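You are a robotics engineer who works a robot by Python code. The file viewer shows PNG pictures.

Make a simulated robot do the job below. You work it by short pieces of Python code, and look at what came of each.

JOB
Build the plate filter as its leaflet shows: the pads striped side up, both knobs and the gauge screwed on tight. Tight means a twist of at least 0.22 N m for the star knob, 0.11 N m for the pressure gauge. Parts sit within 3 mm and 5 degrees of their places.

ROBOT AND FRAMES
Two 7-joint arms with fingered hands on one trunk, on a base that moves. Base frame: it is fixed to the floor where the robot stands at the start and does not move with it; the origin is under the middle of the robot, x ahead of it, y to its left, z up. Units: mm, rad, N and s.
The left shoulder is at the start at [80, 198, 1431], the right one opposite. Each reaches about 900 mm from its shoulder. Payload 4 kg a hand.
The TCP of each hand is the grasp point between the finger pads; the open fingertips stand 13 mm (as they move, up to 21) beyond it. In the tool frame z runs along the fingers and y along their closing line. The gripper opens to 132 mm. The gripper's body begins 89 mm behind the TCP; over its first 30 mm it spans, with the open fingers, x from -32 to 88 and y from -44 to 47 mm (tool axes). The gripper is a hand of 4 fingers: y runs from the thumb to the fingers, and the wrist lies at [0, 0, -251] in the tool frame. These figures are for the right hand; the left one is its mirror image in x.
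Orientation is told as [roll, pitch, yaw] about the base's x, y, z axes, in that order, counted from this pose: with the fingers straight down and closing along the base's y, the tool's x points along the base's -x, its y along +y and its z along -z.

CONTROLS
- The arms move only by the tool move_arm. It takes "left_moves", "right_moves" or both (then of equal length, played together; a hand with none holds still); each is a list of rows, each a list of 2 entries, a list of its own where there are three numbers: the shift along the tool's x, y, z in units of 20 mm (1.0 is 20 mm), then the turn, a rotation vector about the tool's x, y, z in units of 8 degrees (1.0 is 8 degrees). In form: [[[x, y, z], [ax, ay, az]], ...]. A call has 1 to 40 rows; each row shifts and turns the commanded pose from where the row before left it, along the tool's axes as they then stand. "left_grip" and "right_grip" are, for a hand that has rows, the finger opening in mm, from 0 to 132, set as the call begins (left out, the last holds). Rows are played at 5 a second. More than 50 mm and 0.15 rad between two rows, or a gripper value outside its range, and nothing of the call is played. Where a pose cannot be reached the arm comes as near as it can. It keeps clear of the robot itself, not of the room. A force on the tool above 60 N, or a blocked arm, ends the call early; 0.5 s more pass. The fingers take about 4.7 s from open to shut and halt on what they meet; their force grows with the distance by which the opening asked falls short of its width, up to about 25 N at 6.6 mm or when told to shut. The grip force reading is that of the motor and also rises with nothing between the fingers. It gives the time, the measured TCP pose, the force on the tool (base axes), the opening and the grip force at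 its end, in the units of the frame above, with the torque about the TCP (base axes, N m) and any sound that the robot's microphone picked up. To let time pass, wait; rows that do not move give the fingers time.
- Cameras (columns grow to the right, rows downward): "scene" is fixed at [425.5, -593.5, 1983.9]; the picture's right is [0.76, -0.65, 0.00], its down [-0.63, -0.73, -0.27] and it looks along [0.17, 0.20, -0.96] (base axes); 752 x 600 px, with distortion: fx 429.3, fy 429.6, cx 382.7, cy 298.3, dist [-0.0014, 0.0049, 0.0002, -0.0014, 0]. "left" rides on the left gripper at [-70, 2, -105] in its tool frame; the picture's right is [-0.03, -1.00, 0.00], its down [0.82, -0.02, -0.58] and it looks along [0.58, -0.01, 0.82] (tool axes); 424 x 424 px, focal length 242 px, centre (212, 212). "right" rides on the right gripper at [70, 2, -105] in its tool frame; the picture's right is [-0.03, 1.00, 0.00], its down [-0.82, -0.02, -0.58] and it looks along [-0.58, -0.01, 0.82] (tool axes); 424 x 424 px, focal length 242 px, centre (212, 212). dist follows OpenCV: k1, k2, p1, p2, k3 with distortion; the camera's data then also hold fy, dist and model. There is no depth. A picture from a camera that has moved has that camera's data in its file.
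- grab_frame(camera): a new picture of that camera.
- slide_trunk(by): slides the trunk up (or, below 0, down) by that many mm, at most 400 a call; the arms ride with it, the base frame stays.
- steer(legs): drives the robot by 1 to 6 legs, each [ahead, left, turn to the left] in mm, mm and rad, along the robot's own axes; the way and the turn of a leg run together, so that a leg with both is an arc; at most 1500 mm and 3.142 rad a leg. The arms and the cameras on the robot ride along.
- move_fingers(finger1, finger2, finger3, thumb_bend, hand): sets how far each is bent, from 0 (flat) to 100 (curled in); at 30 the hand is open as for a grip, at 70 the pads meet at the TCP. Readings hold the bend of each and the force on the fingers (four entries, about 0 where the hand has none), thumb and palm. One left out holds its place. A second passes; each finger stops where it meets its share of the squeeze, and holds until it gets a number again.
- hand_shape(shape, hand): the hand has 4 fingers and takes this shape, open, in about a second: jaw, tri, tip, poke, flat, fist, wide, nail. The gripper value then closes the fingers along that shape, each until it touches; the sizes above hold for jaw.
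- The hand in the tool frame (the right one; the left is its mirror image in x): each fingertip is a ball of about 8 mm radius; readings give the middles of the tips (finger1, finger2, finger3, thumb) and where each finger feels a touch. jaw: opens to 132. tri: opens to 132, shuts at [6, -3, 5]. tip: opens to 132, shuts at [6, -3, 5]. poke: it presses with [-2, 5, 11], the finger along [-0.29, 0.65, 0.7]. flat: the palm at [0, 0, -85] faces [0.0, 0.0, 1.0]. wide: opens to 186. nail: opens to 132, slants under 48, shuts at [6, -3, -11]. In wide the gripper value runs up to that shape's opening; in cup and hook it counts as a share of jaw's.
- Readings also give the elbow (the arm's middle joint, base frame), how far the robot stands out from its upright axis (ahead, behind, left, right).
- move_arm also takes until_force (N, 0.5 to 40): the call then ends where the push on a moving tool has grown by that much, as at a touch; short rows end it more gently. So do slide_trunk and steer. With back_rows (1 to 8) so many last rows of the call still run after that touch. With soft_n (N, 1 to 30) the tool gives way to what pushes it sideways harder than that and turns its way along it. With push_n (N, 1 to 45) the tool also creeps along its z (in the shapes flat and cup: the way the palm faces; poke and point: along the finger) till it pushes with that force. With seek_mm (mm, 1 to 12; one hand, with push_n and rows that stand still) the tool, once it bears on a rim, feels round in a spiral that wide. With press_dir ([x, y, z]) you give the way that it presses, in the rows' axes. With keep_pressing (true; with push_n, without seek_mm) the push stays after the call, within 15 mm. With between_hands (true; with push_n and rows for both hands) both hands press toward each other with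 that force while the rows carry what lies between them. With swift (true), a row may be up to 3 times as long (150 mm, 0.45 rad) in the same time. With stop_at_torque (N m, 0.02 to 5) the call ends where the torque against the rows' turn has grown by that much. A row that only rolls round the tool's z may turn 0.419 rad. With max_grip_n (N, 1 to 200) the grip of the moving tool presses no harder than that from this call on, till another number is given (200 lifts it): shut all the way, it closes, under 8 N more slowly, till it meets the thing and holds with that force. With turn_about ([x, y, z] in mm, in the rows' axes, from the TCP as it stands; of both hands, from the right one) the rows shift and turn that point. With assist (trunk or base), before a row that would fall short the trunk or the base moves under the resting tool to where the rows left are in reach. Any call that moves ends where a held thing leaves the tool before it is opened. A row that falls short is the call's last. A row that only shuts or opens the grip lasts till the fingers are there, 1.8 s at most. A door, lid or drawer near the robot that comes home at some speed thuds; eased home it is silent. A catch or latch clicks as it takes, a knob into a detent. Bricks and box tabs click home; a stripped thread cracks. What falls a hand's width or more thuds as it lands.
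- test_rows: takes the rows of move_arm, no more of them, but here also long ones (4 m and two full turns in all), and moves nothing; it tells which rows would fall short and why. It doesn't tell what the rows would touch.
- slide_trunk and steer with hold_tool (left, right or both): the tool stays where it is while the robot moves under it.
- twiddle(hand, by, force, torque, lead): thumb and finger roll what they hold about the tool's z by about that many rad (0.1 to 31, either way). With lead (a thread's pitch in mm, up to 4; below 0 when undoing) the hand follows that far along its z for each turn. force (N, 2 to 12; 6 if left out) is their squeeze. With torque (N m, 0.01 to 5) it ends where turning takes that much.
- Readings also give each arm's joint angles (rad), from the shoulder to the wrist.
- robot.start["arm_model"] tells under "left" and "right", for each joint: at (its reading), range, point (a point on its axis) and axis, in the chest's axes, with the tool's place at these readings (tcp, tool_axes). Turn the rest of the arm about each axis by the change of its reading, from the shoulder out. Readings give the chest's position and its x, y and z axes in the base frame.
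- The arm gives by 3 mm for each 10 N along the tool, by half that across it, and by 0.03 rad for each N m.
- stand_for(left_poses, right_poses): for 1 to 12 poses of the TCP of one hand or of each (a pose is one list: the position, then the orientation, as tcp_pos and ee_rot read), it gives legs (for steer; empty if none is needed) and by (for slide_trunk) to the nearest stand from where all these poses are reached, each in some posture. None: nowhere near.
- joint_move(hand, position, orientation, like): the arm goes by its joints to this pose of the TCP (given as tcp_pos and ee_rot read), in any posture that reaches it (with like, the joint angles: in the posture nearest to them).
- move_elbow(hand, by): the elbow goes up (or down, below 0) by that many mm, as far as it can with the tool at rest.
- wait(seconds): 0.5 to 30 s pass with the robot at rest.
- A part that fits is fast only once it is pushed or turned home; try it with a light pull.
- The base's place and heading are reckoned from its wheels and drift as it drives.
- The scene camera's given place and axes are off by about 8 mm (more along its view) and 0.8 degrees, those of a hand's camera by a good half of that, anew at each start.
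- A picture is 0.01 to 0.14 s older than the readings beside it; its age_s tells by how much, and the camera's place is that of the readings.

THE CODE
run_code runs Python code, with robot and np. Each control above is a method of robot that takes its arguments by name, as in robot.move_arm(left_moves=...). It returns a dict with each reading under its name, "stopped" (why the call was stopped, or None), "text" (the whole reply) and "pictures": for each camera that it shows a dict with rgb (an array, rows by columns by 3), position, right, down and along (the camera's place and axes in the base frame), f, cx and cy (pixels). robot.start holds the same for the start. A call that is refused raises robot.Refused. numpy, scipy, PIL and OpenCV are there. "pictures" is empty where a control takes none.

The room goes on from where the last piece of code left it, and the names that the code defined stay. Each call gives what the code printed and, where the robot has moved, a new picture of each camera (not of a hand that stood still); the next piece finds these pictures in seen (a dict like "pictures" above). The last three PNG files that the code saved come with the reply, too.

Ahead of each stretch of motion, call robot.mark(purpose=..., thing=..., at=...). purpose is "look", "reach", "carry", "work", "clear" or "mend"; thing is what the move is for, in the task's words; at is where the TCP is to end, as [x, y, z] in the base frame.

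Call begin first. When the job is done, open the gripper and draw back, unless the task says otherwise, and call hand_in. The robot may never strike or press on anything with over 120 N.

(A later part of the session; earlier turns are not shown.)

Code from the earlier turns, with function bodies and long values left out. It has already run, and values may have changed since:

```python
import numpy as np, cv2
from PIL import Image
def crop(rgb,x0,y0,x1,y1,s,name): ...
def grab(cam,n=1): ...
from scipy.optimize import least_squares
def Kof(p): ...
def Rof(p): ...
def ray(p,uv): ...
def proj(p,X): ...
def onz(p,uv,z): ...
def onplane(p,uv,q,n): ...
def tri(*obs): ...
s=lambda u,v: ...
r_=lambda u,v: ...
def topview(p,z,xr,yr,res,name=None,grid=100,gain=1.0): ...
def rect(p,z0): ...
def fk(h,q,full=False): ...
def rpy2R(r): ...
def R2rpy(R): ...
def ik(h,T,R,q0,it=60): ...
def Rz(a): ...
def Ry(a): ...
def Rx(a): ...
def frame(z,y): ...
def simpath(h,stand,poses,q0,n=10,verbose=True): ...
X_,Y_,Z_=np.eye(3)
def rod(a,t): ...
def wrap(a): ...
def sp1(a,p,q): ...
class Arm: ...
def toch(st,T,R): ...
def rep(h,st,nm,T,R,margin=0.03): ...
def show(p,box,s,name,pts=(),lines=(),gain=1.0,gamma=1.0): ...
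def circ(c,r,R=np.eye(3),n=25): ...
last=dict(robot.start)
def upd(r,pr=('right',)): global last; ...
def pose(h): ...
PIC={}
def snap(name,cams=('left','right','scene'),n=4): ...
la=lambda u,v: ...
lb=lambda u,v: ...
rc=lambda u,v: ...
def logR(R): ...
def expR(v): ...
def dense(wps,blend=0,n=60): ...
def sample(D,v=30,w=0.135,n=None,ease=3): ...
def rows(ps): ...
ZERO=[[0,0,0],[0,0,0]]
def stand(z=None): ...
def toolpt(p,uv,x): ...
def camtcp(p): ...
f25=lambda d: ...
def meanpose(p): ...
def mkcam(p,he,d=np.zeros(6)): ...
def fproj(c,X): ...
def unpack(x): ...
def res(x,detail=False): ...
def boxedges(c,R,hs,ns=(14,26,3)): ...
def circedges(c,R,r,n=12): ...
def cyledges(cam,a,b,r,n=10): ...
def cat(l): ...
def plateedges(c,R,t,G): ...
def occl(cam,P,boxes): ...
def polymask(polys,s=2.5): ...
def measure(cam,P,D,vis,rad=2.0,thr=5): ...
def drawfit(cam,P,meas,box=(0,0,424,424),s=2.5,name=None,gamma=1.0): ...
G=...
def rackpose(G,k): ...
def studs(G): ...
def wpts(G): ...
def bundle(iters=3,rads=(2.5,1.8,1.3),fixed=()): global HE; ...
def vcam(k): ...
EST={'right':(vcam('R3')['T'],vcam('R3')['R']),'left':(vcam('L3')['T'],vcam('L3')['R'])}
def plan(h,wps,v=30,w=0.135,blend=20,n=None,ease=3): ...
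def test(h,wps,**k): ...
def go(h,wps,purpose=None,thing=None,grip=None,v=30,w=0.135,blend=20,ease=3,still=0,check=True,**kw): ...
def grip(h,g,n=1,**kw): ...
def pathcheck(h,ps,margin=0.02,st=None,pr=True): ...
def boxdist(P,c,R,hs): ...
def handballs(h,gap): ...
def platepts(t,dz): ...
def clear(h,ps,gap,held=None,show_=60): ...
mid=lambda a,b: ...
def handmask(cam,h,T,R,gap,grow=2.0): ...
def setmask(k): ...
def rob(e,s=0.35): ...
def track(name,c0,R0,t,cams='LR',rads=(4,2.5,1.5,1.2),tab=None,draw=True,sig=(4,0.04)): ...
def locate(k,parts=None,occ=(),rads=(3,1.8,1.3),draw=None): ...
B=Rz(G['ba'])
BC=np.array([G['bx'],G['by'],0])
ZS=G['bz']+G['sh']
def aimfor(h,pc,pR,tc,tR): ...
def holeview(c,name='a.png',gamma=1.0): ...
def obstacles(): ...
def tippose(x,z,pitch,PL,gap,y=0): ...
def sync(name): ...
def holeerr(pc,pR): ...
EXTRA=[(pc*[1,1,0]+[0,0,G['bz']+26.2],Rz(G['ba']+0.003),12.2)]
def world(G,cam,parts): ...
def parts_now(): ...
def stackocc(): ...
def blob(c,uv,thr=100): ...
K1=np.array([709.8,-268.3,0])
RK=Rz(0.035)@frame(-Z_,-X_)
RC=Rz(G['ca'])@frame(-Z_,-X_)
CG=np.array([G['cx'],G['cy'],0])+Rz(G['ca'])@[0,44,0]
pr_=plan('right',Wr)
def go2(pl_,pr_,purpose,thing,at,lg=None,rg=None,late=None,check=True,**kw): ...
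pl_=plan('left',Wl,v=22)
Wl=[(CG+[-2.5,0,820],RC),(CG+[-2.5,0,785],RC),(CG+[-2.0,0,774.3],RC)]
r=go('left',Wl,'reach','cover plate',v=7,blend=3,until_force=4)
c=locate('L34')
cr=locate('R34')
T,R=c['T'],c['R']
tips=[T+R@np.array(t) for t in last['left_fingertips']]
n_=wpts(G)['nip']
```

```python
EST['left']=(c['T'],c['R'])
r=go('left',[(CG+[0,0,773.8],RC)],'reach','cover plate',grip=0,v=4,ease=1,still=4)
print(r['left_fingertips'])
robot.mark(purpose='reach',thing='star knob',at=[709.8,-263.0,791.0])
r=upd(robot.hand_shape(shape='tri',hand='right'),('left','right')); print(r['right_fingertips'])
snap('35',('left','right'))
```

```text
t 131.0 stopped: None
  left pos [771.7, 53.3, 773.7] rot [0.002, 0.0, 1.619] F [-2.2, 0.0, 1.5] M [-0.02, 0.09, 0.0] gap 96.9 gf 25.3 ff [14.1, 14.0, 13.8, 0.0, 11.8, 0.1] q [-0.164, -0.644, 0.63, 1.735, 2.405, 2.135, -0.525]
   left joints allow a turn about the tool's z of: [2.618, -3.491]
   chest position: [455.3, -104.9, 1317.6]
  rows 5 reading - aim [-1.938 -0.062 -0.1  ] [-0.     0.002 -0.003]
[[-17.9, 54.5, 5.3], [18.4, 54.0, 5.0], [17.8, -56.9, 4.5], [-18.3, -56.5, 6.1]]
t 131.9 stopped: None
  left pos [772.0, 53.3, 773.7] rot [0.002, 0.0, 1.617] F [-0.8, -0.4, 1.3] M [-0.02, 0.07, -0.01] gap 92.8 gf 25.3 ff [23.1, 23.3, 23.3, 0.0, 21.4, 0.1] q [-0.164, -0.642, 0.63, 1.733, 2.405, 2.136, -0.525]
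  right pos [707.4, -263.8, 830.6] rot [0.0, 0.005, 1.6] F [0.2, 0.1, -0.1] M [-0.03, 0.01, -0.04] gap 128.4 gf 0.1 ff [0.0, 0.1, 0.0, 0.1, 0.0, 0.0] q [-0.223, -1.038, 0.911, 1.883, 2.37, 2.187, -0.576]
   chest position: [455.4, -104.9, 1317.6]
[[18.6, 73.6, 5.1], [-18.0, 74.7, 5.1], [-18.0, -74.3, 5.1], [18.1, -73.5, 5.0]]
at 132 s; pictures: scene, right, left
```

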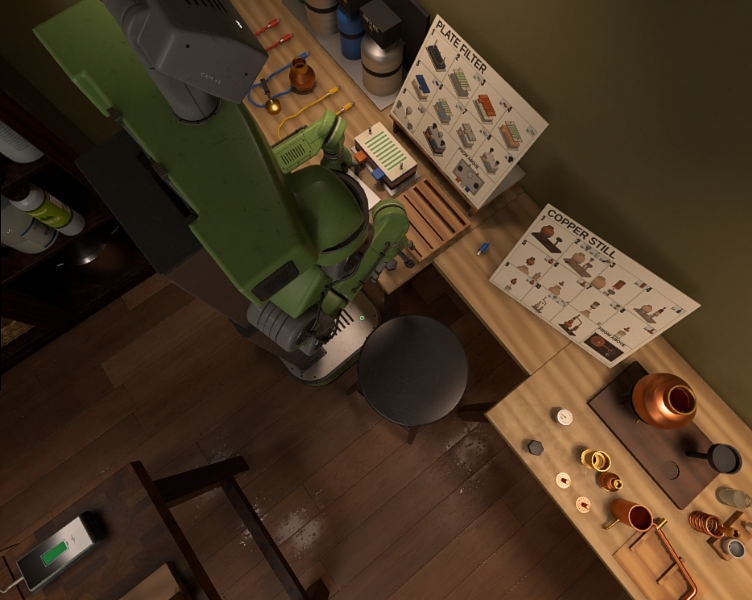

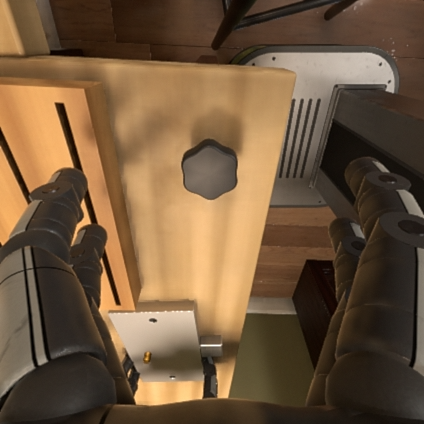

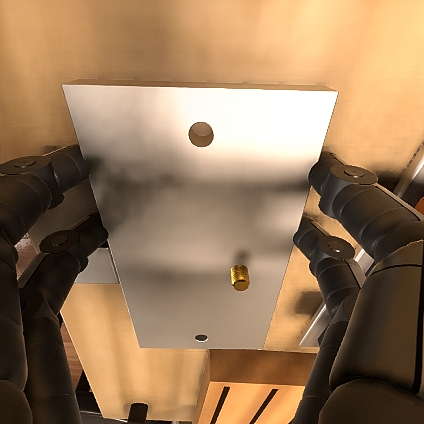

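```python
cr=locate('R35'); EST['right']=(cr['T'],cr['R']); print('knob',onz(cr,(210.3,171.5),792.4))
pr_=plan('right',[(K1+[0,6,811],RK)],n=14); pl_=plan('left',[(CG+[0,0,860],RC),(CG+[12,0,884],RC)],n=14,ease=6,blend=10)
r=go2(pl_,pr_,'carry','cover plate',pl_[-1][0],rg=50)
print(r['left_fingertips'],r['right_fingertips'],r['right_bend'])
COVER=False
snap('36',('left','right'))
show(PIC['R36'],(62,100,362,320),4,'a.png',gamma=0.6)
```

```text
R35 d [-0.508 -0.145  0.152  0.     0.     0.   ] 88 0.19 tcp [ 706.5 -263.7  830.8] [-0.     0.003  1.6  ]
knob [ 710.24  -269.142  792.4  ]
t 135.1 stopped: None
  left pos [785.8, 54.1, 884.0] rot [-0.001, -0.004, 1.619] F [0.0, 0.3, -6.9] M [0.34, -0.03, 0.01] gap 92.5 gf 24.9 ff [22.2, 23.2, 23.6, 0.0, 21.9, 0.0] q [-0.157, -0.813, 1.086, 1.7, 2.072, 2.599, -0.859]
  right pos [712.6, -262.8, 812.0] rot [0.0, 0.0, 1.606] F [-0.7, 0.8, -0.3] M [-0.02, 0.01, -0.03] gap 49.0 gf 0.0 ff [0.0, 0.0, 0.0, 0.0, 0.1, 0.1] q [-0.218, -0.925, 0.757, 1.92, 2.377, 2.18, -0.583]
   left joints allow a turn about the tool's z of: [2.443, -4.014]
   right joints allow a turn about the tool's z of: [3.665, -2.443]
   chest position: [457.5, -104.4, 1316.3]
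   left reading - aim [0.162 0.738 0.   ] [ 0.004 -0.001 -0.003]
   right reading - aim [ 2.8 -0.5  1. ] [-0.  0.  0.]
[[-17.9, 54.5, 5.3], [18.4, 52.6, 5.2], [18.1, -55.5, 4.6], [-18.3, -56.5, 6.1]] [[17.9, 32.7, 4.9], [-18.5, 31.9, 5.4], [-18.3, -33.0, 5.0], [18.2, -32.4, 4.4]] [55.0, 55.0, 55.0, 55.0]
at 135 s; pictures: scene, right, left, a.png
```

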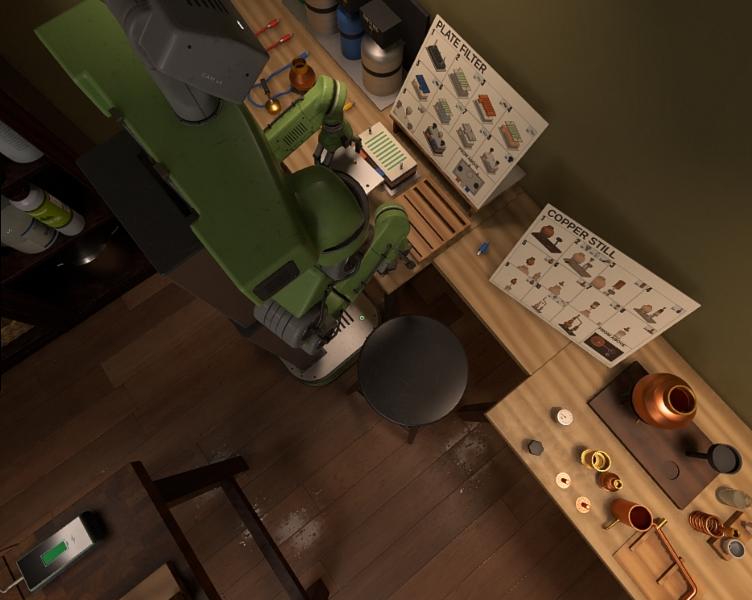

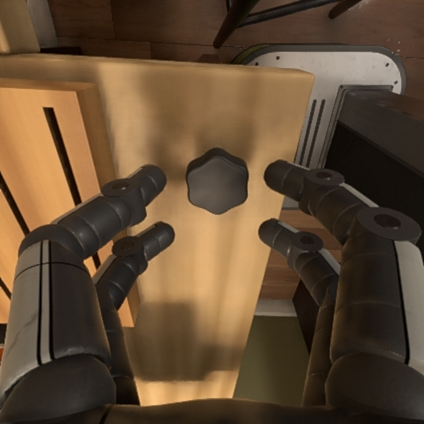

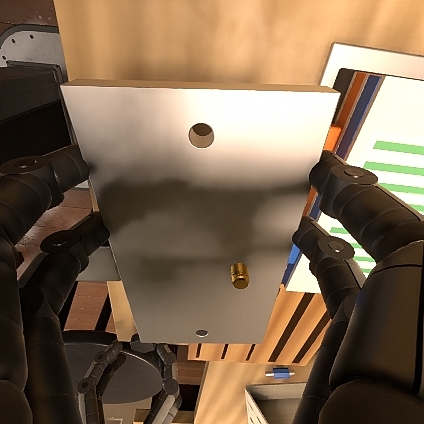

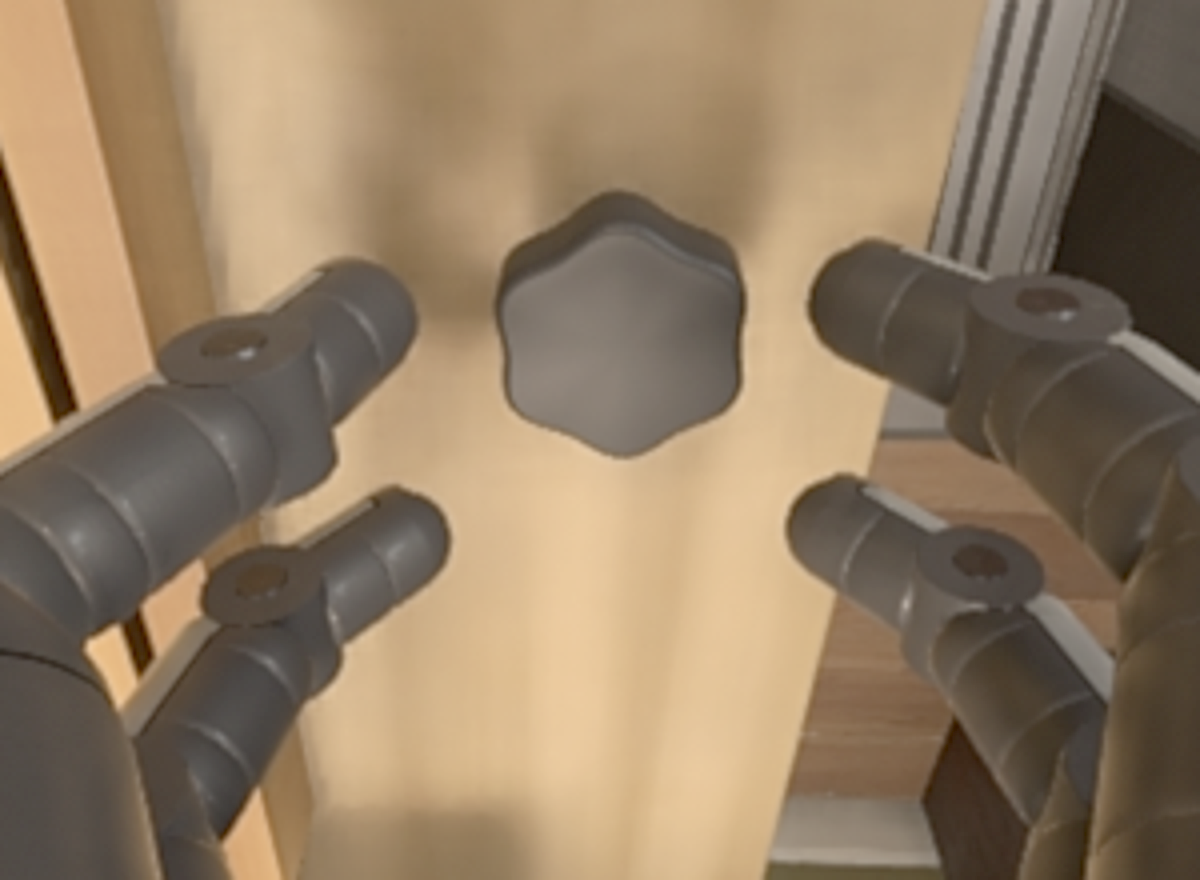

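```python
print(last['time_s'])
pc,pR=track('36',np.array([G['cx']+13,G['cy'],876]),Rz(G['ca'])@Rx(0.03),14,cams='L',tab=0,rads=(6,4,2.5,1.5,1.2),sig=(4,0.1),draw=False)
c=PIC['L36']['fit']; print('in hand',c['R'].T@(pc-c['T']),logR(pR@(c['R']@RC.T@Rz(G['ca'])).T))
def platelines(pc,pR,t):
    w,l=G['W']/2,G['L']/2; return [[pc+pR@[a*w,b*l,t/2] for a,b in((1,1),(1,-1),(-1,-1),(-1,1),(1,1))]]+[circ(pc+pR@[0,s*G['hy'],t/2],4.5,pR) for s in(1,-1)]
show(c,(0,0,424,424),2.5,'a.png',lines=platelines(pc,pR,14)+platelines(*EXTRA[1]))
```

```text
135.1
  L36 d [-0.312  0.305 -0.33   0.001  0.     0.001] world 80 0.28 plate 102 0.2 tcp [785.7  53.8 883.4]
  plate centre off [-141.26  -10.4   875.15] rot [0.037 0.002 0.099]
   hole bottom - stud top [-149.03  -10.58   12.39]
   hole bottom - stud top [-133.54   -9.71    6.65]
in hand [43.833 -1.086  8.071] [0.033 0.001 0.002]
at 135 s; pictures: a.png
```

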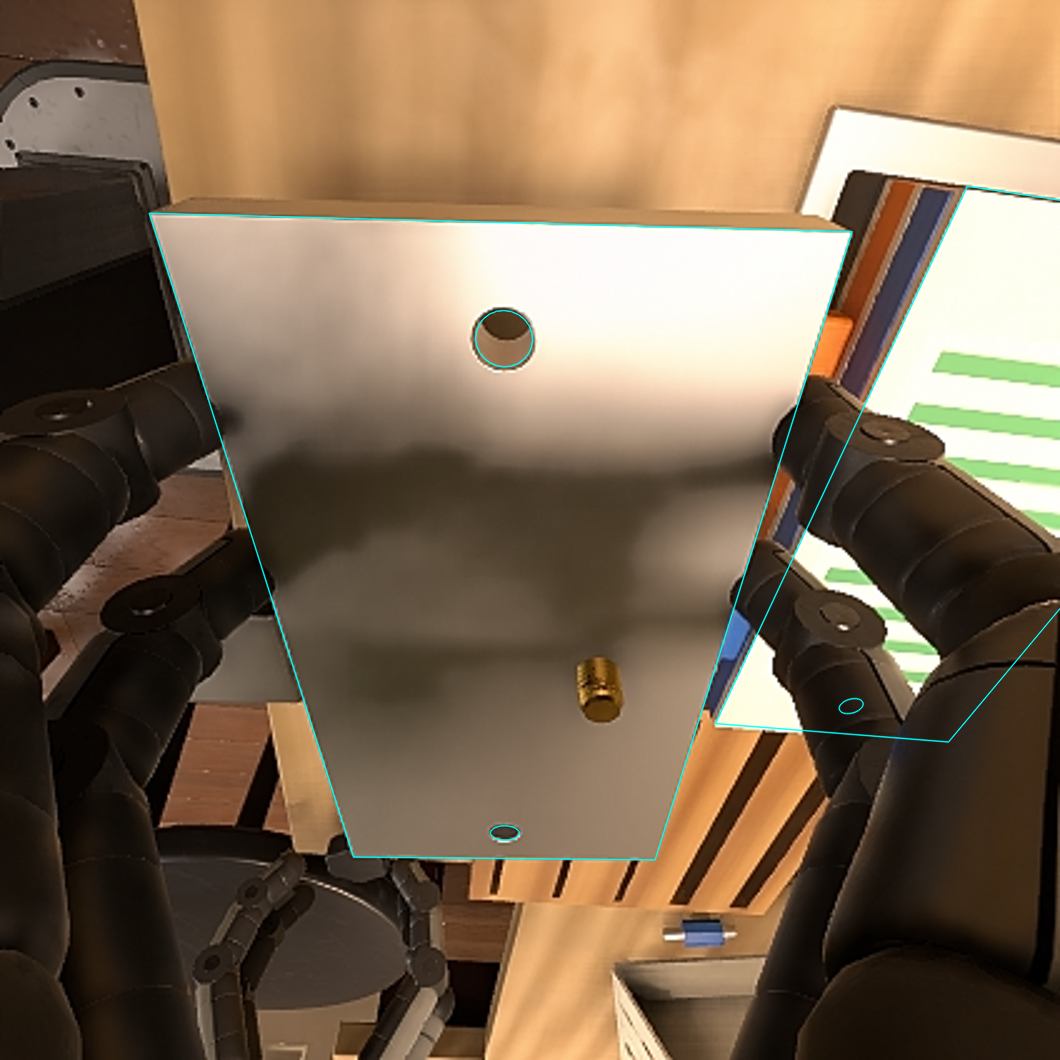

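```python
views=[(vcam('L3'),0),(vcam('L2'),0),(vcam('L1'),0),(PIC['L33']['fit'],36),(PIC['L36']['fit'],36)]
c=vcam('L3'); print([(B.T@(onz(c,np.array(uv)/2.5,766)-BC)).round(1) for uv in [(330,385),(556,375),(380,680)]])
FT=np.array([0,0,766.,58,105])
def footedges(F): 
    P,Dd=boxedges(BC+B@[F[0],F[1],F[2]],B,(F[3],F[4],0),(16,24,1)); k=np.abs(Dd[:,2])<0.5; P,Dd=P[k],Dd[k]; sel=np.r_[0:16,32:48,64:88,88:112]; return P[sel],Dd[sel]
for rad in (3,2,1.3):
    ME=[]
    for c,s_ in views:
        P,Dd=footedges(FT); ME.append(measure(c,P,Dd,~occl(c,P,[(BC+[0,0,778+s_/2],B,(50,95,12+s_/2))]+([(pc,pR,(51,96,8))] if c is views[-1][0] else [])),rad))
    f=least_squares(lambda F:np.concatenate([rob(((fproj(c,footedges(F)[0][me[0]])-me[1])*me[2]).sum(1)) for (c,_),me in zip(views,ME)]),FT); FT=f.x
print(FT,np.median(np.abs(f.fun))*0.6,[len(m[0]) for m in ME])
_world2=world
def world(G,cam,parts):
    P,Dd,bx=_world2(G,cam,parts)
    if 'extra' in parts: P,Dd=cat([(P,Dd),footedges(FT)])
    return P,Dd,bx
G['hr']=4.8
EST['left']=(PIC['L36']['fit']['T'],PIC['L36']['fit']['R'])
Wl=[aimfor('left',pc,pR,[830,11,884],Rz(0.01)),aimfor('left',pc,pR,BC+[-6,0,883],B),aimfor('left',pc,pR,BC+[0,0,874],B)]
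r=go('left',Wl,'carry','cover plate',v=18,ease=4,blend=10)
snap('37',('left',))
pc,pR=track('37',BC+[0,0,874],B,14,cams='L',tab=0,rads=(6,4,2.5,1.5,1.2),sig=(4,0.1),draw=False)
c=PIC['L37']['fit']; print('in hand',c['R'].T@(pc-c['T']),logR(pR@(c['R']@RC.T@Rz(G['ca'])).T))
def worldfit(k,occ,name):
    c=PIC[k]['fit']; P,Dd,bx=world(G,c,parts_now()); return drawfit(c,P,measure(c,P,Dd,~occl(c,P,bx+occ+stackocc()),1.5),name=name)
_=worldfit('L37',[(pc,pR,(49.6,95,7))],'a.png')
```

```text
[array([-58.7, 109.9, 766. ]), array([ 58.6, 109. , 766. ]), array([ -59.4, -107.9,  766. ])]
[ -0.473   0.536 765.061  58.918 108.885] 0.17491954450684558 [65, 66, 42, 19, 12]
t 138.4 stopped: None
  left pos [929.9, 58.4, 881.7] rot [0.0, 0.036, 1.527] F [-0.2, 0.0, -6.6] M [0.32, -0.02, 0.02] gap 92.5 gf 25.3 ff [22.3, 23.2, 23.6, 0.1, 22.0, 0.0] q [-0.063, -0.26, 1.004, 1.203, 2.171, 2.532, -0.976]
   left joints allow a turn about the tool's z of: [2.269, -4.189]
   chest position: [457.7, -104.1, 1316.7]
  rows 12 reading - aim [-1.788  0.575  1.058] [-0.003 -0.     0.006]
  L37 d [-0.269  0.688 -0.032 -0.     0.     0.001] world 113 0.23 plate 103 0.19 tcp [930.3  58.7 881.2]
  plate centre off [ -1.13   0.78 874.7 ] rot [-0.003 -0.005  0.007]
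   hole bottom - stud top [-1.6   0.76  8.82]
   hole bottom - stud top [-0.58  0.76  9.31]
in hand [43.817 -1.107  8.095] [ 0.034 -0.008  0.003]
at 138 s; pictures: scene, left, a.png
```

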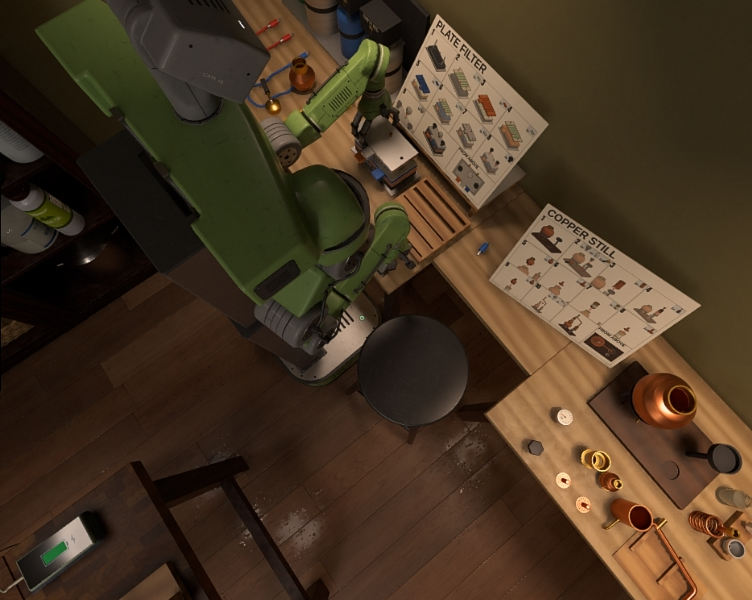

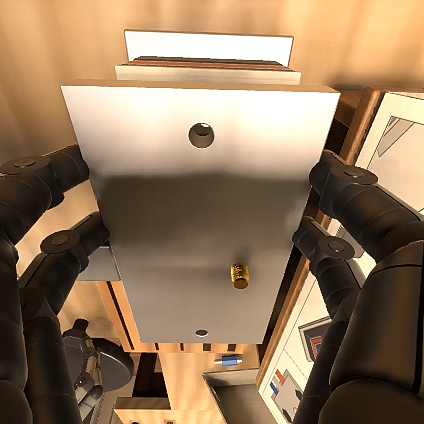

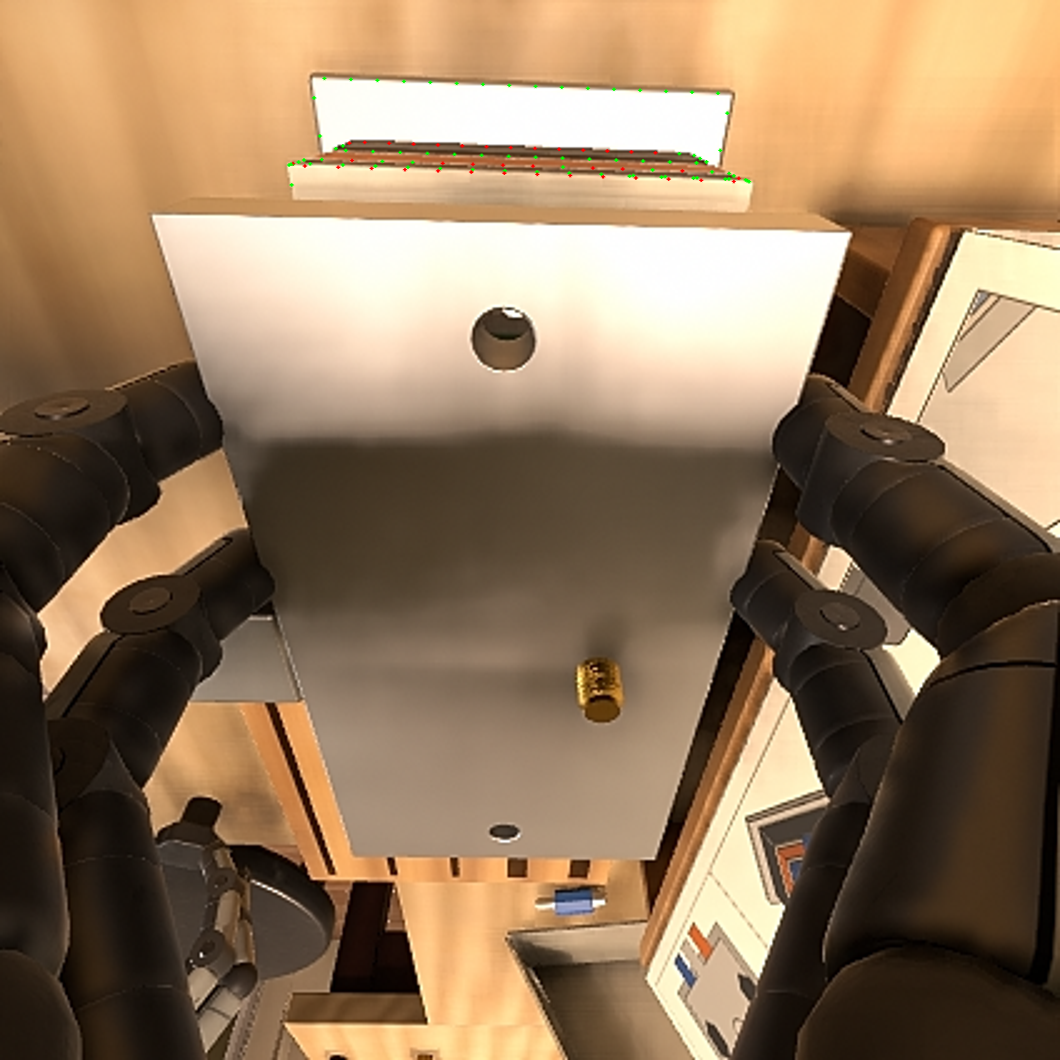

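```python
EST['left']=(c['T'],c['R'])
r=go('left',[aimfor('left',pc,pR,BC+[0,0,ZS+7+2.2],B)],'carry','cover plate',v=4,ease=2,until_force=3)
snap('38',('left',))
pc,pR=track('38',BC+[0,0,ZS+9],B,14,cams='L',tab=0,sig=(4,0.1),draw=False)
c=PIC['L38']['fit']; EST['left']=(c['T'],c['R']); a,b=studs(G)
show(c,(182,115,222,155),20,'a.png',lines=[circ(a+[0,0,G['sh']],3.1),circ(pc+pR@[0,G['hy'],-7],4.8,pR),circ(pc+pR@[0,G['hy'],7],4.8,pR)],gamma=0.7)
```

```text
t 139.5 stopped: None
  left pos [932.3, 58.1, 875.2] rot [0.006, 0.036, 1.517] F [0.0, 0.9, -7.4] M [0.33, 0.03, 0.01] gap 92.5 gf 24.9 ff [22.3, 23.1, 23.7, 0.0, 21.9, 0.0] q [-0.068, -0.241, 0.977, 1.192, 2.183, 2.513, -0.965]
   left joints allow a turn about the tool's z of: [2.269, -4.189]
   chest position: [457.6, -104.2, 1316.7]
  rows 4 reading - aim [0.585 0.282 0.752] [-0.002 -0.    -0.004]
  L38 d [-0.236  0.089  0.032  0.     0.     0.001] world 114 0.3 plate 103 0.2 tcp [932.2  57.4 874.8]
  plate centre off [  0.55  -0.46 868.3 ] rot [-0.001  0.005 -0.002]
   hole bottom - stud top [ 0.71 -0.47  2.56]
   hole bottom - stud top [ 0.33 -0.47  2.78]
at 140 s; pictures: scene, left, a.png
```

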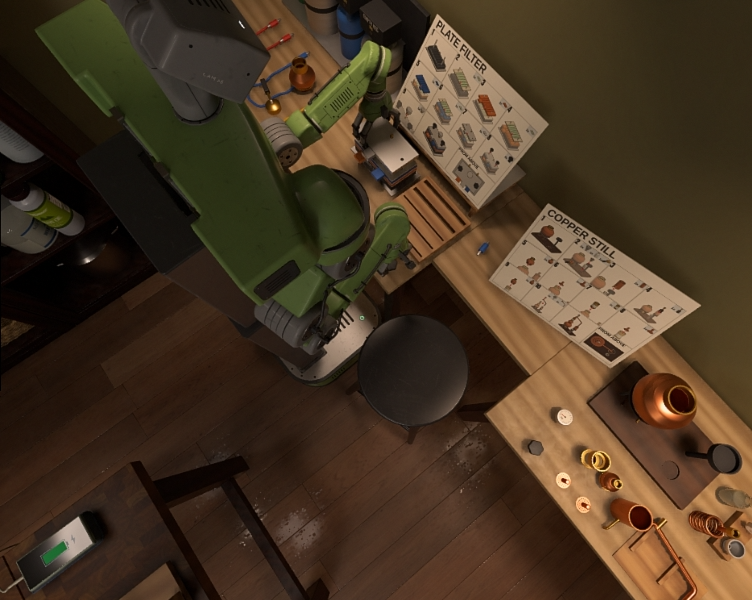

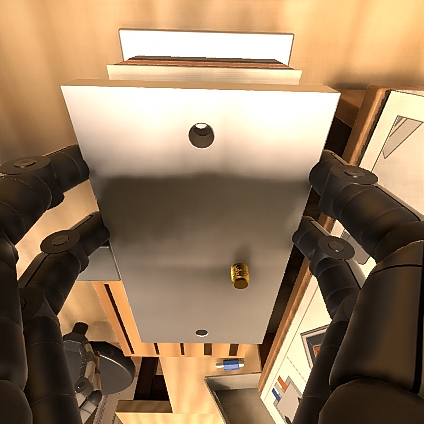

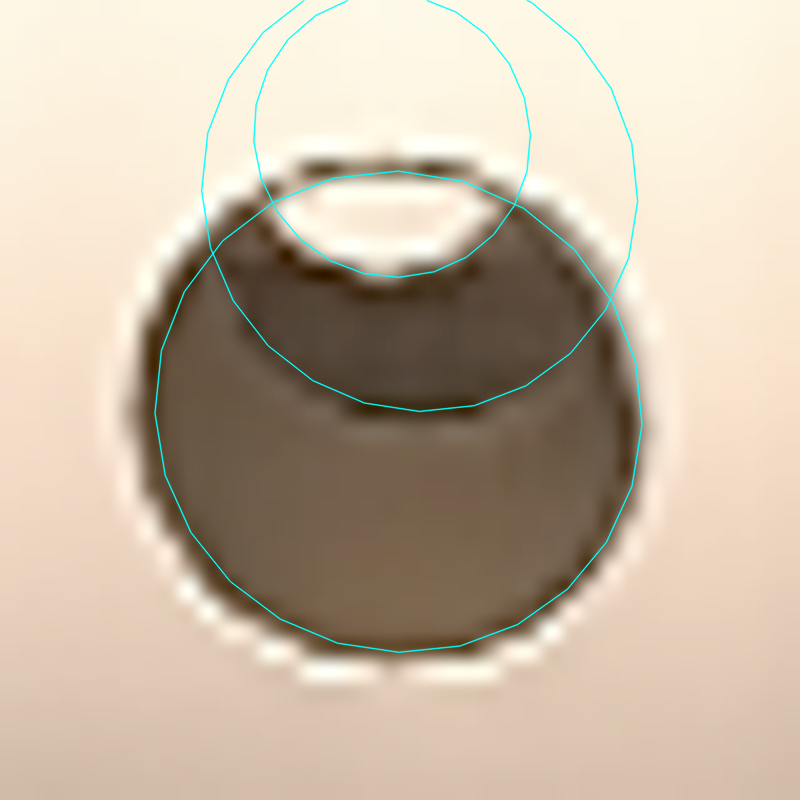

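```python
r=go('left',[aimfor('left',pc,pR,BC+[0,0,ZS+8],pR),aimfor('left',pc,pR,BC+[0,0,831],pR)],'carry','cover plate',v=3,ease=4,blend=0,until_force=4.5)
snap('39',('left',))
pc,pR=track('39',BC+[0,0,pose('left')[0][2]-6.5],B,14,cams='L',tab=0,sig=(4,0.1),draw=False)
c=PIC['L39']['fit']; EST['left']=(c['T'],c['R'])
```

```text
t 142.4 stopped: stopped in row 12 (left hand): the force on the tool changed by as much as was asked; the commanded pose now lies on the row's line, as far along as the tool got
  left pos [932.3, 57.5, 852.4] rot [0.007, 0.033, 1.519] F [0.4, -0.4, -7.0] M [0.34, -0.03, 0.0] gap 92.4 gf 24.9 ff [22.7, 23.2, 23.8, 0.1, 22.2, 0.1] q [-0.068, -0.222, 0.895, 1.215, 2.244, 2.431, -0.904]
   left joints allow a turn about the tool's z of: [2.269, -4.189]
   chest position: [457.7, -104.1, 1316.6]
   stopped in row 12 (left hand): the force on the tool changed by as much as was asked; the commanded pose now lies on the row's line, as far along as the tool got
  rows 17 reading - aim [ 0.587 -0.353 14.873] [ 0.003 -0.     0.   ]
  L39 d [-0.294  0.738  0.651  0.     0.     0.001] world 111 0.31 plate 102 0.19 tcp [931.6  57.4 853.3]
  plate centre off [ -0.05  -0.41 846.47] rot [ 0.001  0.003 -0.001]
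   hole bottom - stud top [ -0.01  -0.4  -19.09]
   hole bottom - stud top [ -0.14  -0.4  -19.25]
at 142 s; pictures: scene, left
```

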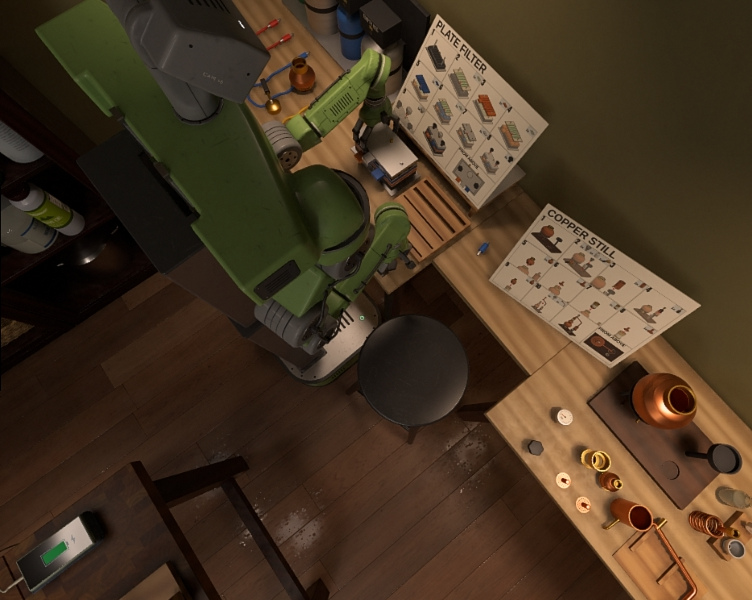

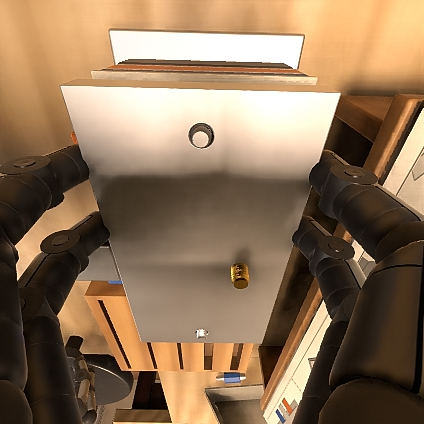

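```python
r=go('left',[aimfor('left',pc,pR,BC+[0,-0.1,832],pR)],'carry','cover plate',v=2.5,ease=3,blend=0,until_force=6)
snap('40',('left',))
pc,pR=track('40',BC+[0,0,pose('left')[0][2]-6.5],B,14,cams='L',tab=0,sig=(4,0.1),draw=False)
c=PIC['L40']['fit']; EST['left']=(c['T'],c['R'])
```

```text
t 143.7 stopped: stopped in row 4 (left hand): the force on the tool changed by as much as was asked; the commanded pose now lies on the row's line, as far along as the tool got
  left pos [931.9, 57.6, 852.4] rot [0.008, 0.034, 1.519] F [1.3, 0.4, -5.4] M [0.34, -0.06, 0.0] gap 92.4 gf 25.1 ff [22.8, 23.1, 23.9, 0.0, 22.3, 0.0] q [-0.068, -0.222, 0.895, 1.215, 2.244, 2.431, -0.906]
   left joints allow a turn about the tool's z of: [2.269, -4.189]
   chest position: [457.5, -104.1, 1316.6]
   stopped in row 4 (left hand): the force on the tool changed by as much as was asked; the commanded pose now lies on the row's line, as far along as the tool got
  rows 9 reading - aim [ 0.194 -0.143 13.576] [ 0.     0.    -0.001]
  L40 d [-0.453  0.686  0.354  0.001  0.     0.001] world 112 0.32 plate 102 0.24 tcp [931.1  57.4 853. ]
  plate centre off [ -0.63  -0.43 846.24] rot [ 0.001  0.005 -0.001]
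   hole bottom - stud top [ -0.56  -0.42 -19.3 ]
   hole bottom - stud top [ -0.76  -0.42 -19.5 ]
at 144 s; pictures: scene
```

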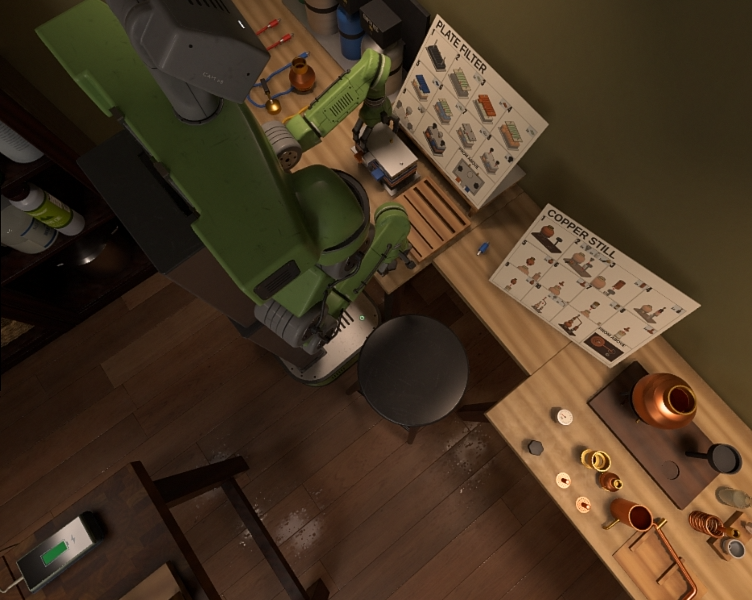

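```python
ims=[]
for s_,sy in zip(studs(G),(1,-1)):
    u=fproj(c,pc+pR@[0,sy*G['hy'],7])[0].astype(int)
    ims.append(np.vstack([show(c,(u[0]-16,u[1]-16,u[0]+16,u[1]+16),16,None,lines=l,gamma=1.3) for l in ([],[circ(s_+[0,0,G['sh']],3.1),circ(pc+pR@[0,sy*G['hy'],7],4.8,pR)])]))
Image.fromarray(np.hstack(ims)).save('a.png')
c2=PIC['R32']['fit']; a,b=studs(G)
show(c2,(215,25,290,70),14,'b.png',lines=[circ(a+[0,0,G['sh']-19.3],4)])
```

```text
at 144 s; pictures: a.png, b.png
```

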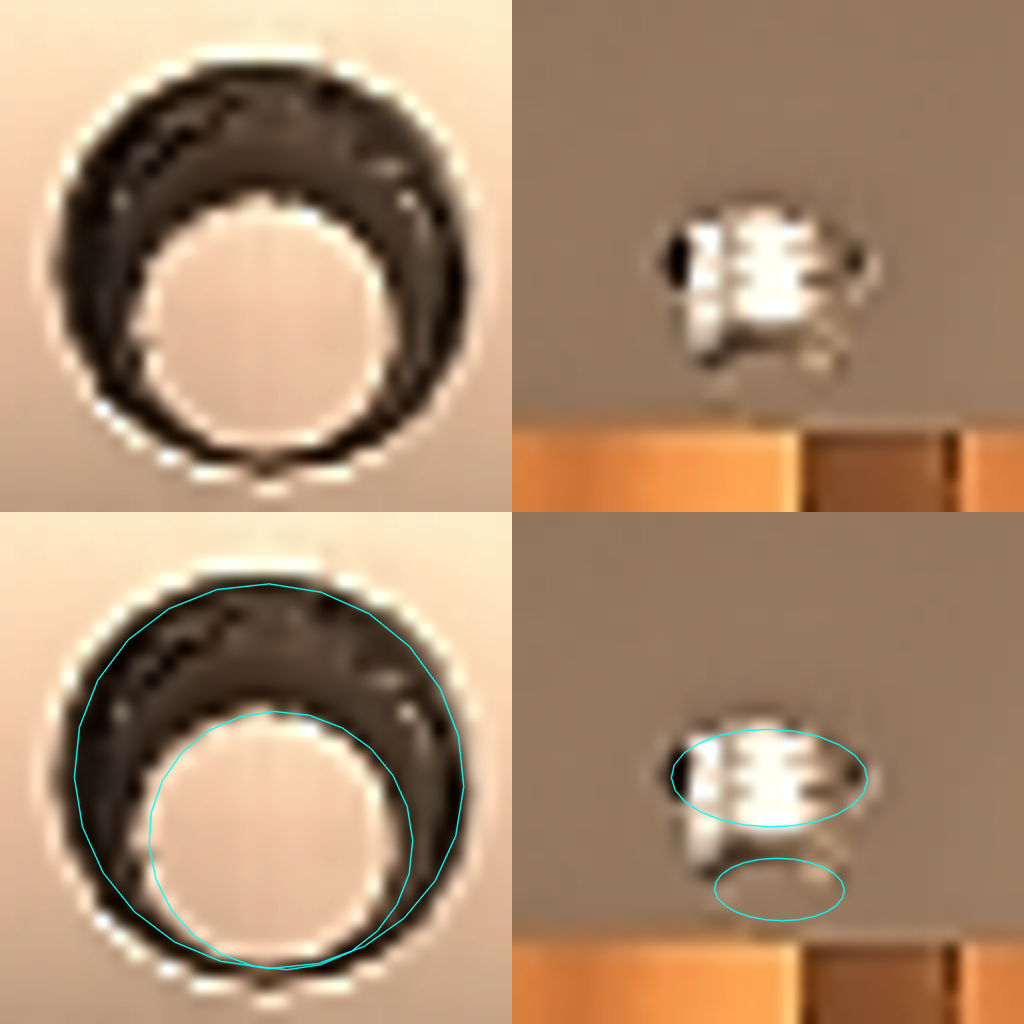

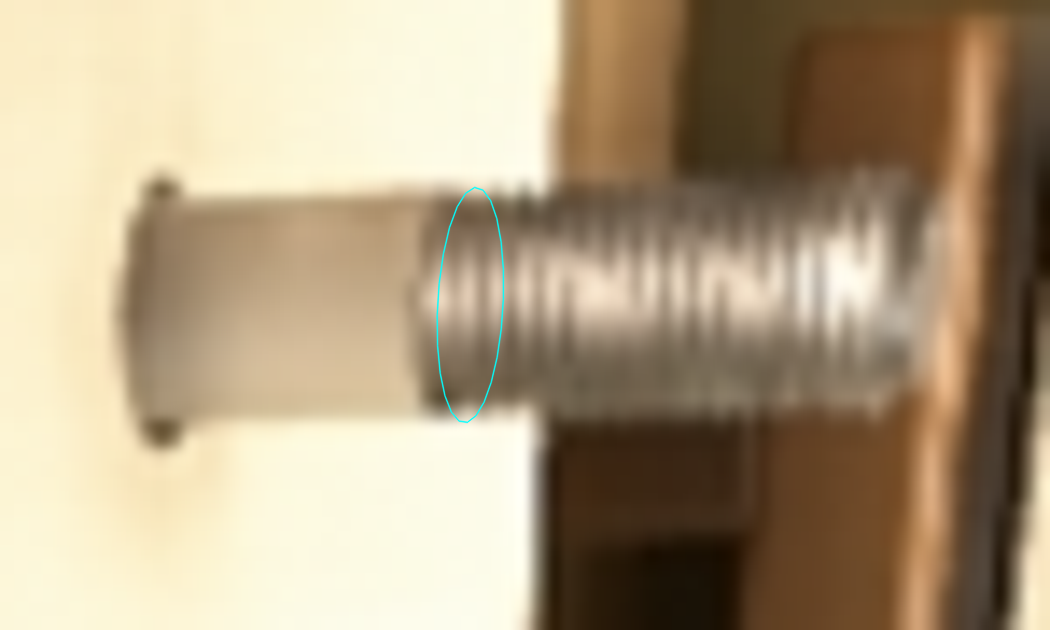

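```python
T,R=EST['left']; d=B@[0.2,0.7,0.2]
ps=[(T,R),(T+d,R),(T+d+[0,0,-0.3],R)]+[(T+d+[0,0,-z],R) for z in (1.3,3,5.5,8,10.5,12.5,13.8,14.5)]
robot.mark(purpose='carry',thing='cover plate',at=[round(float(a),1) for a in ps[-1][0]])
r=upd(robot.move_arm(left_moves=rows(ps),until_force=6),('left',))
snap('41',('left',))
pc,pR=track('41',BC+[0,0,pose('left')[0][2]-6.5],B,14,cams='L',tab=0,sig=(4,0.1),draw=False)
c=PIC['L41']['fit']; EST['left']=(c['T'],c['R'])
```

```text
t 145.5 stopped: stopped in row 6 (left hand): the force on the tool changed by as much as was asked; the commanded pose now lies on the row's line, as far along as the tool got
  left pos [931.5, 59.2, 850.5] rot [0.008, 0.033, 1.518] F [0.3, 0.1, -8.0] M [0.33, -0.04, -0.01] gap 92.2 gf 24.7 ff [23.7, 23.2, 24.2, 0.0, 22.9, 0.0] q [-0.066, -0.218, 0.888, 1.215, 2.25, 2.424, -0.902]
   left joints allow a turn about the tool's z of: [2.269, -4.189]
   chest position: [458.1, -103.9, 1316.6]
   stopped in row 6 (left hand): the force on the tool changed by as much as was asked; the commanded pose now lies on the row's line, as far along as the tool got
  L41 d [-0.285  0.056  0.477  0.     0.001  0.001] world 116 0.29 plate 102 0.25 tcp [932.1  58.3 851. ]
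  plate centre off [  0.24   0.47 844.32] rot [ 0.005  0.007 -0.004]
   hole bottom - stud top [  0.52   0.5  -20.96]
   hole bottom - stud top [ -0.14   0.5  -21.68]
at 145 s; pictures: scene
```

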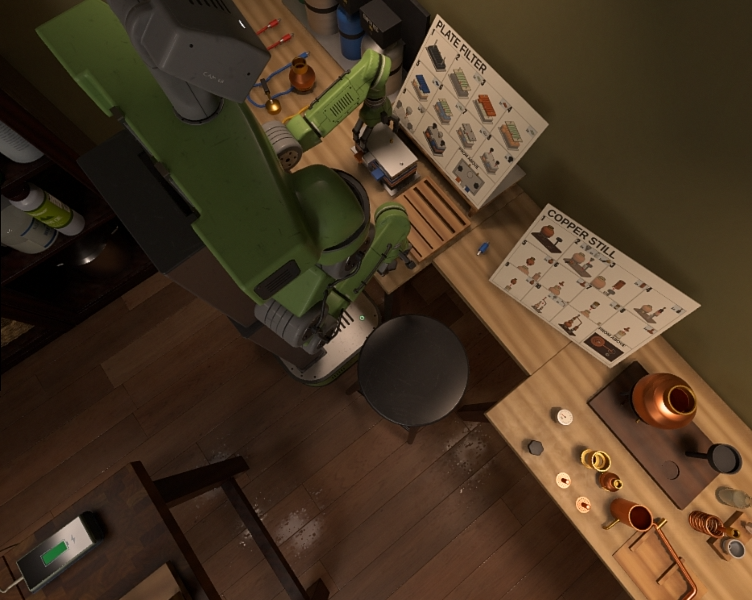

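```python
T,R=EST['left']
r=go('left',[(T+[-0.1,-0.1,-12.3],R)],'carry','cover plate',v=2.5,ease=3,blend=0,until_force=7)
snap('42',('left',))
pc,pR=track('42',BC+[0,0,pose('left')[0][2]-6.5],B,14,cams='L',tab=0,sig=(4,0.1),draw=False)
c=PIC['L42']['fit']; EST['left']=(c['T'],c['R'])
```

```text
t 147.2 stopped: None
  left pos [932.9, 59.4, 840.0] rot [0.006, 0.038, 1.517] F [-0.6, -0.5, -6.9] M [0.24, -0.08, 0.02] gap 92.2 gf 25.3 ff [23.9, 22.7, 23.9, 0.0, 22.9, 0.0] q [-0.065, -0.209, 0.85, 1.223, 2.283, 2.379, -0.871]
   left joints allow a turn about the tool's z of: [2.269, -4.014]
   chest position: [457.6, -104.2, 1316.7]
  rows 8 reading - aim [0.94  1.214 1.318] [-0.003 -0.003 -0.002]
  L42 d [-0.759  0.177  0.778  0.001  0.     0.001] world 117 0.33 plate 103 0.24 tcp [931.9  58.5 841.1]
  plate centre off [ -0.05   0.6  834.5 ] rot [-0.001  0.005 -0.003]
   hole bottom - stud top [  0.16   0.59 -31.19]
   hole bottom - stud top [ -0.32   0.59 -31.08]
at 147 s; pictures: scene, left
```

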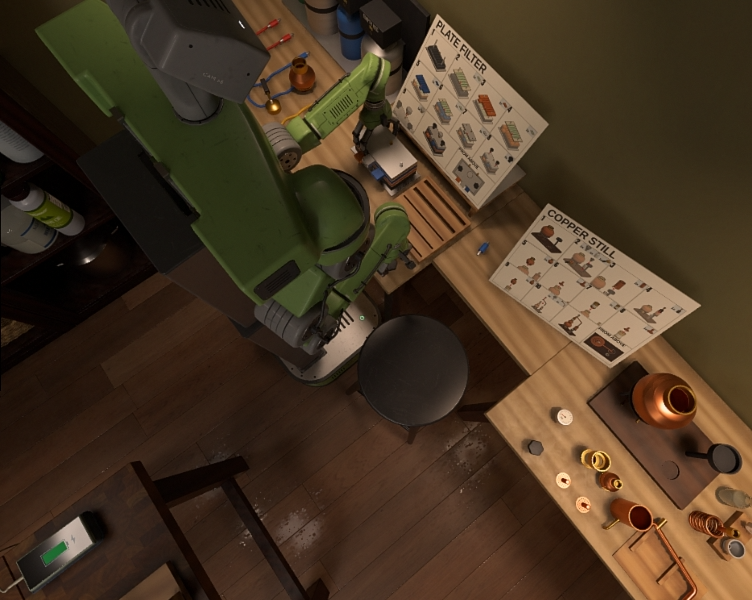

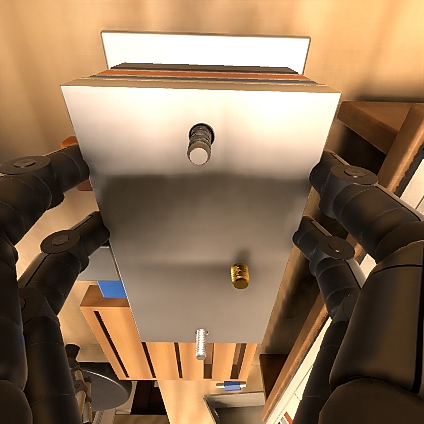

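```python
T,R=EST['left']
r=go('left',[(T+[0,-0.2,-2.8],R)],'carry','cover plate',v=1.5,ease=1,blend=0,until_force=7)
robot.mark(purpose='clear',thing='cover plate',at=[round(float(a),1) for a in EST['left'][0]])
r=grip('left',118,1)
snap('43',('left',))
pc,pR=track('43',BC+[0,0,833],B,14,cams='L',tab=0,sig=(4,0.1),draw=False)
c=PIC['L43']['fit']; EST['left']=(c['T'],c['R'])
```

```text
t 148.7 stopped: stopped in row 3 (left hand): the force on the tool changed by as much as was asked; the commanded pose now lies on the row's line, as far along as the tool got
  left pos [932.5, 58.9, 839.7] rot [0.006, 0.038, 1.517] F [-0.4, -1.0, -4.5] M [0.27, -0.09, 0.03] gap 92.2 gf 25.2 ff [23.9, 22.7, 23.8, 0.1, 22.8, 0.0] q [-0.065, -0.209, 0.848, 1.225, 2.285, 2.377, -0.869]
   left joints allow a turn about the tool's z of: [2.269, -4.014]
   chest position: [457.4, -104.2, 1316.6]
   stopped in row 3 (left hand): the force on the tool changed by as much as was asked; the commanded pose now lies on the row's line, as far along as the tool got
  rows 3 reading - aim [0.577 0.583 1.443] [-0.001 -0.001 -0.002]
t 150.2 stopped: None
  left pos [931.3, 57.9, 839.9] rot [0.006, 0.038, 1.519] F [-0.7, 0.0, 0.9] M [0.0, 0.0, -0.03] gap 119.0 gf 0.0 ff [0.1, 0.0, 0.0, 0.1, 0.0, 0.0] q [-0.065, -0.206, 0.845, 1.223, 2.286, 2.375, -0.867]
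   left joints allow a turn about the tool's z of: [2.269, -4.014]
   chest position: [457.5, -105.8, 1316.1]
  tips [[-18.2, 66.9, 5.2], [18.0, 67.2, 5.5], [18.0, -67.3, 4.3], [-18.3, -68.2, 4.4]]
  L43 d [ 0.284  0.75  -0.012 -0.     0.001  0.001] world 113 0.3 plate 116 0.21 tcp [931.7  57.9 839.4]
  plate centre off [ -0.     0.18 832.93] rot [-0.002  0.003 -0.002]
   hole bottom - stud top [  0.15   0.16 -32.87]
   hole bottom - stud top [ -0.2    0.16 -32.54]
at 150 s; pictures: scene, left
```

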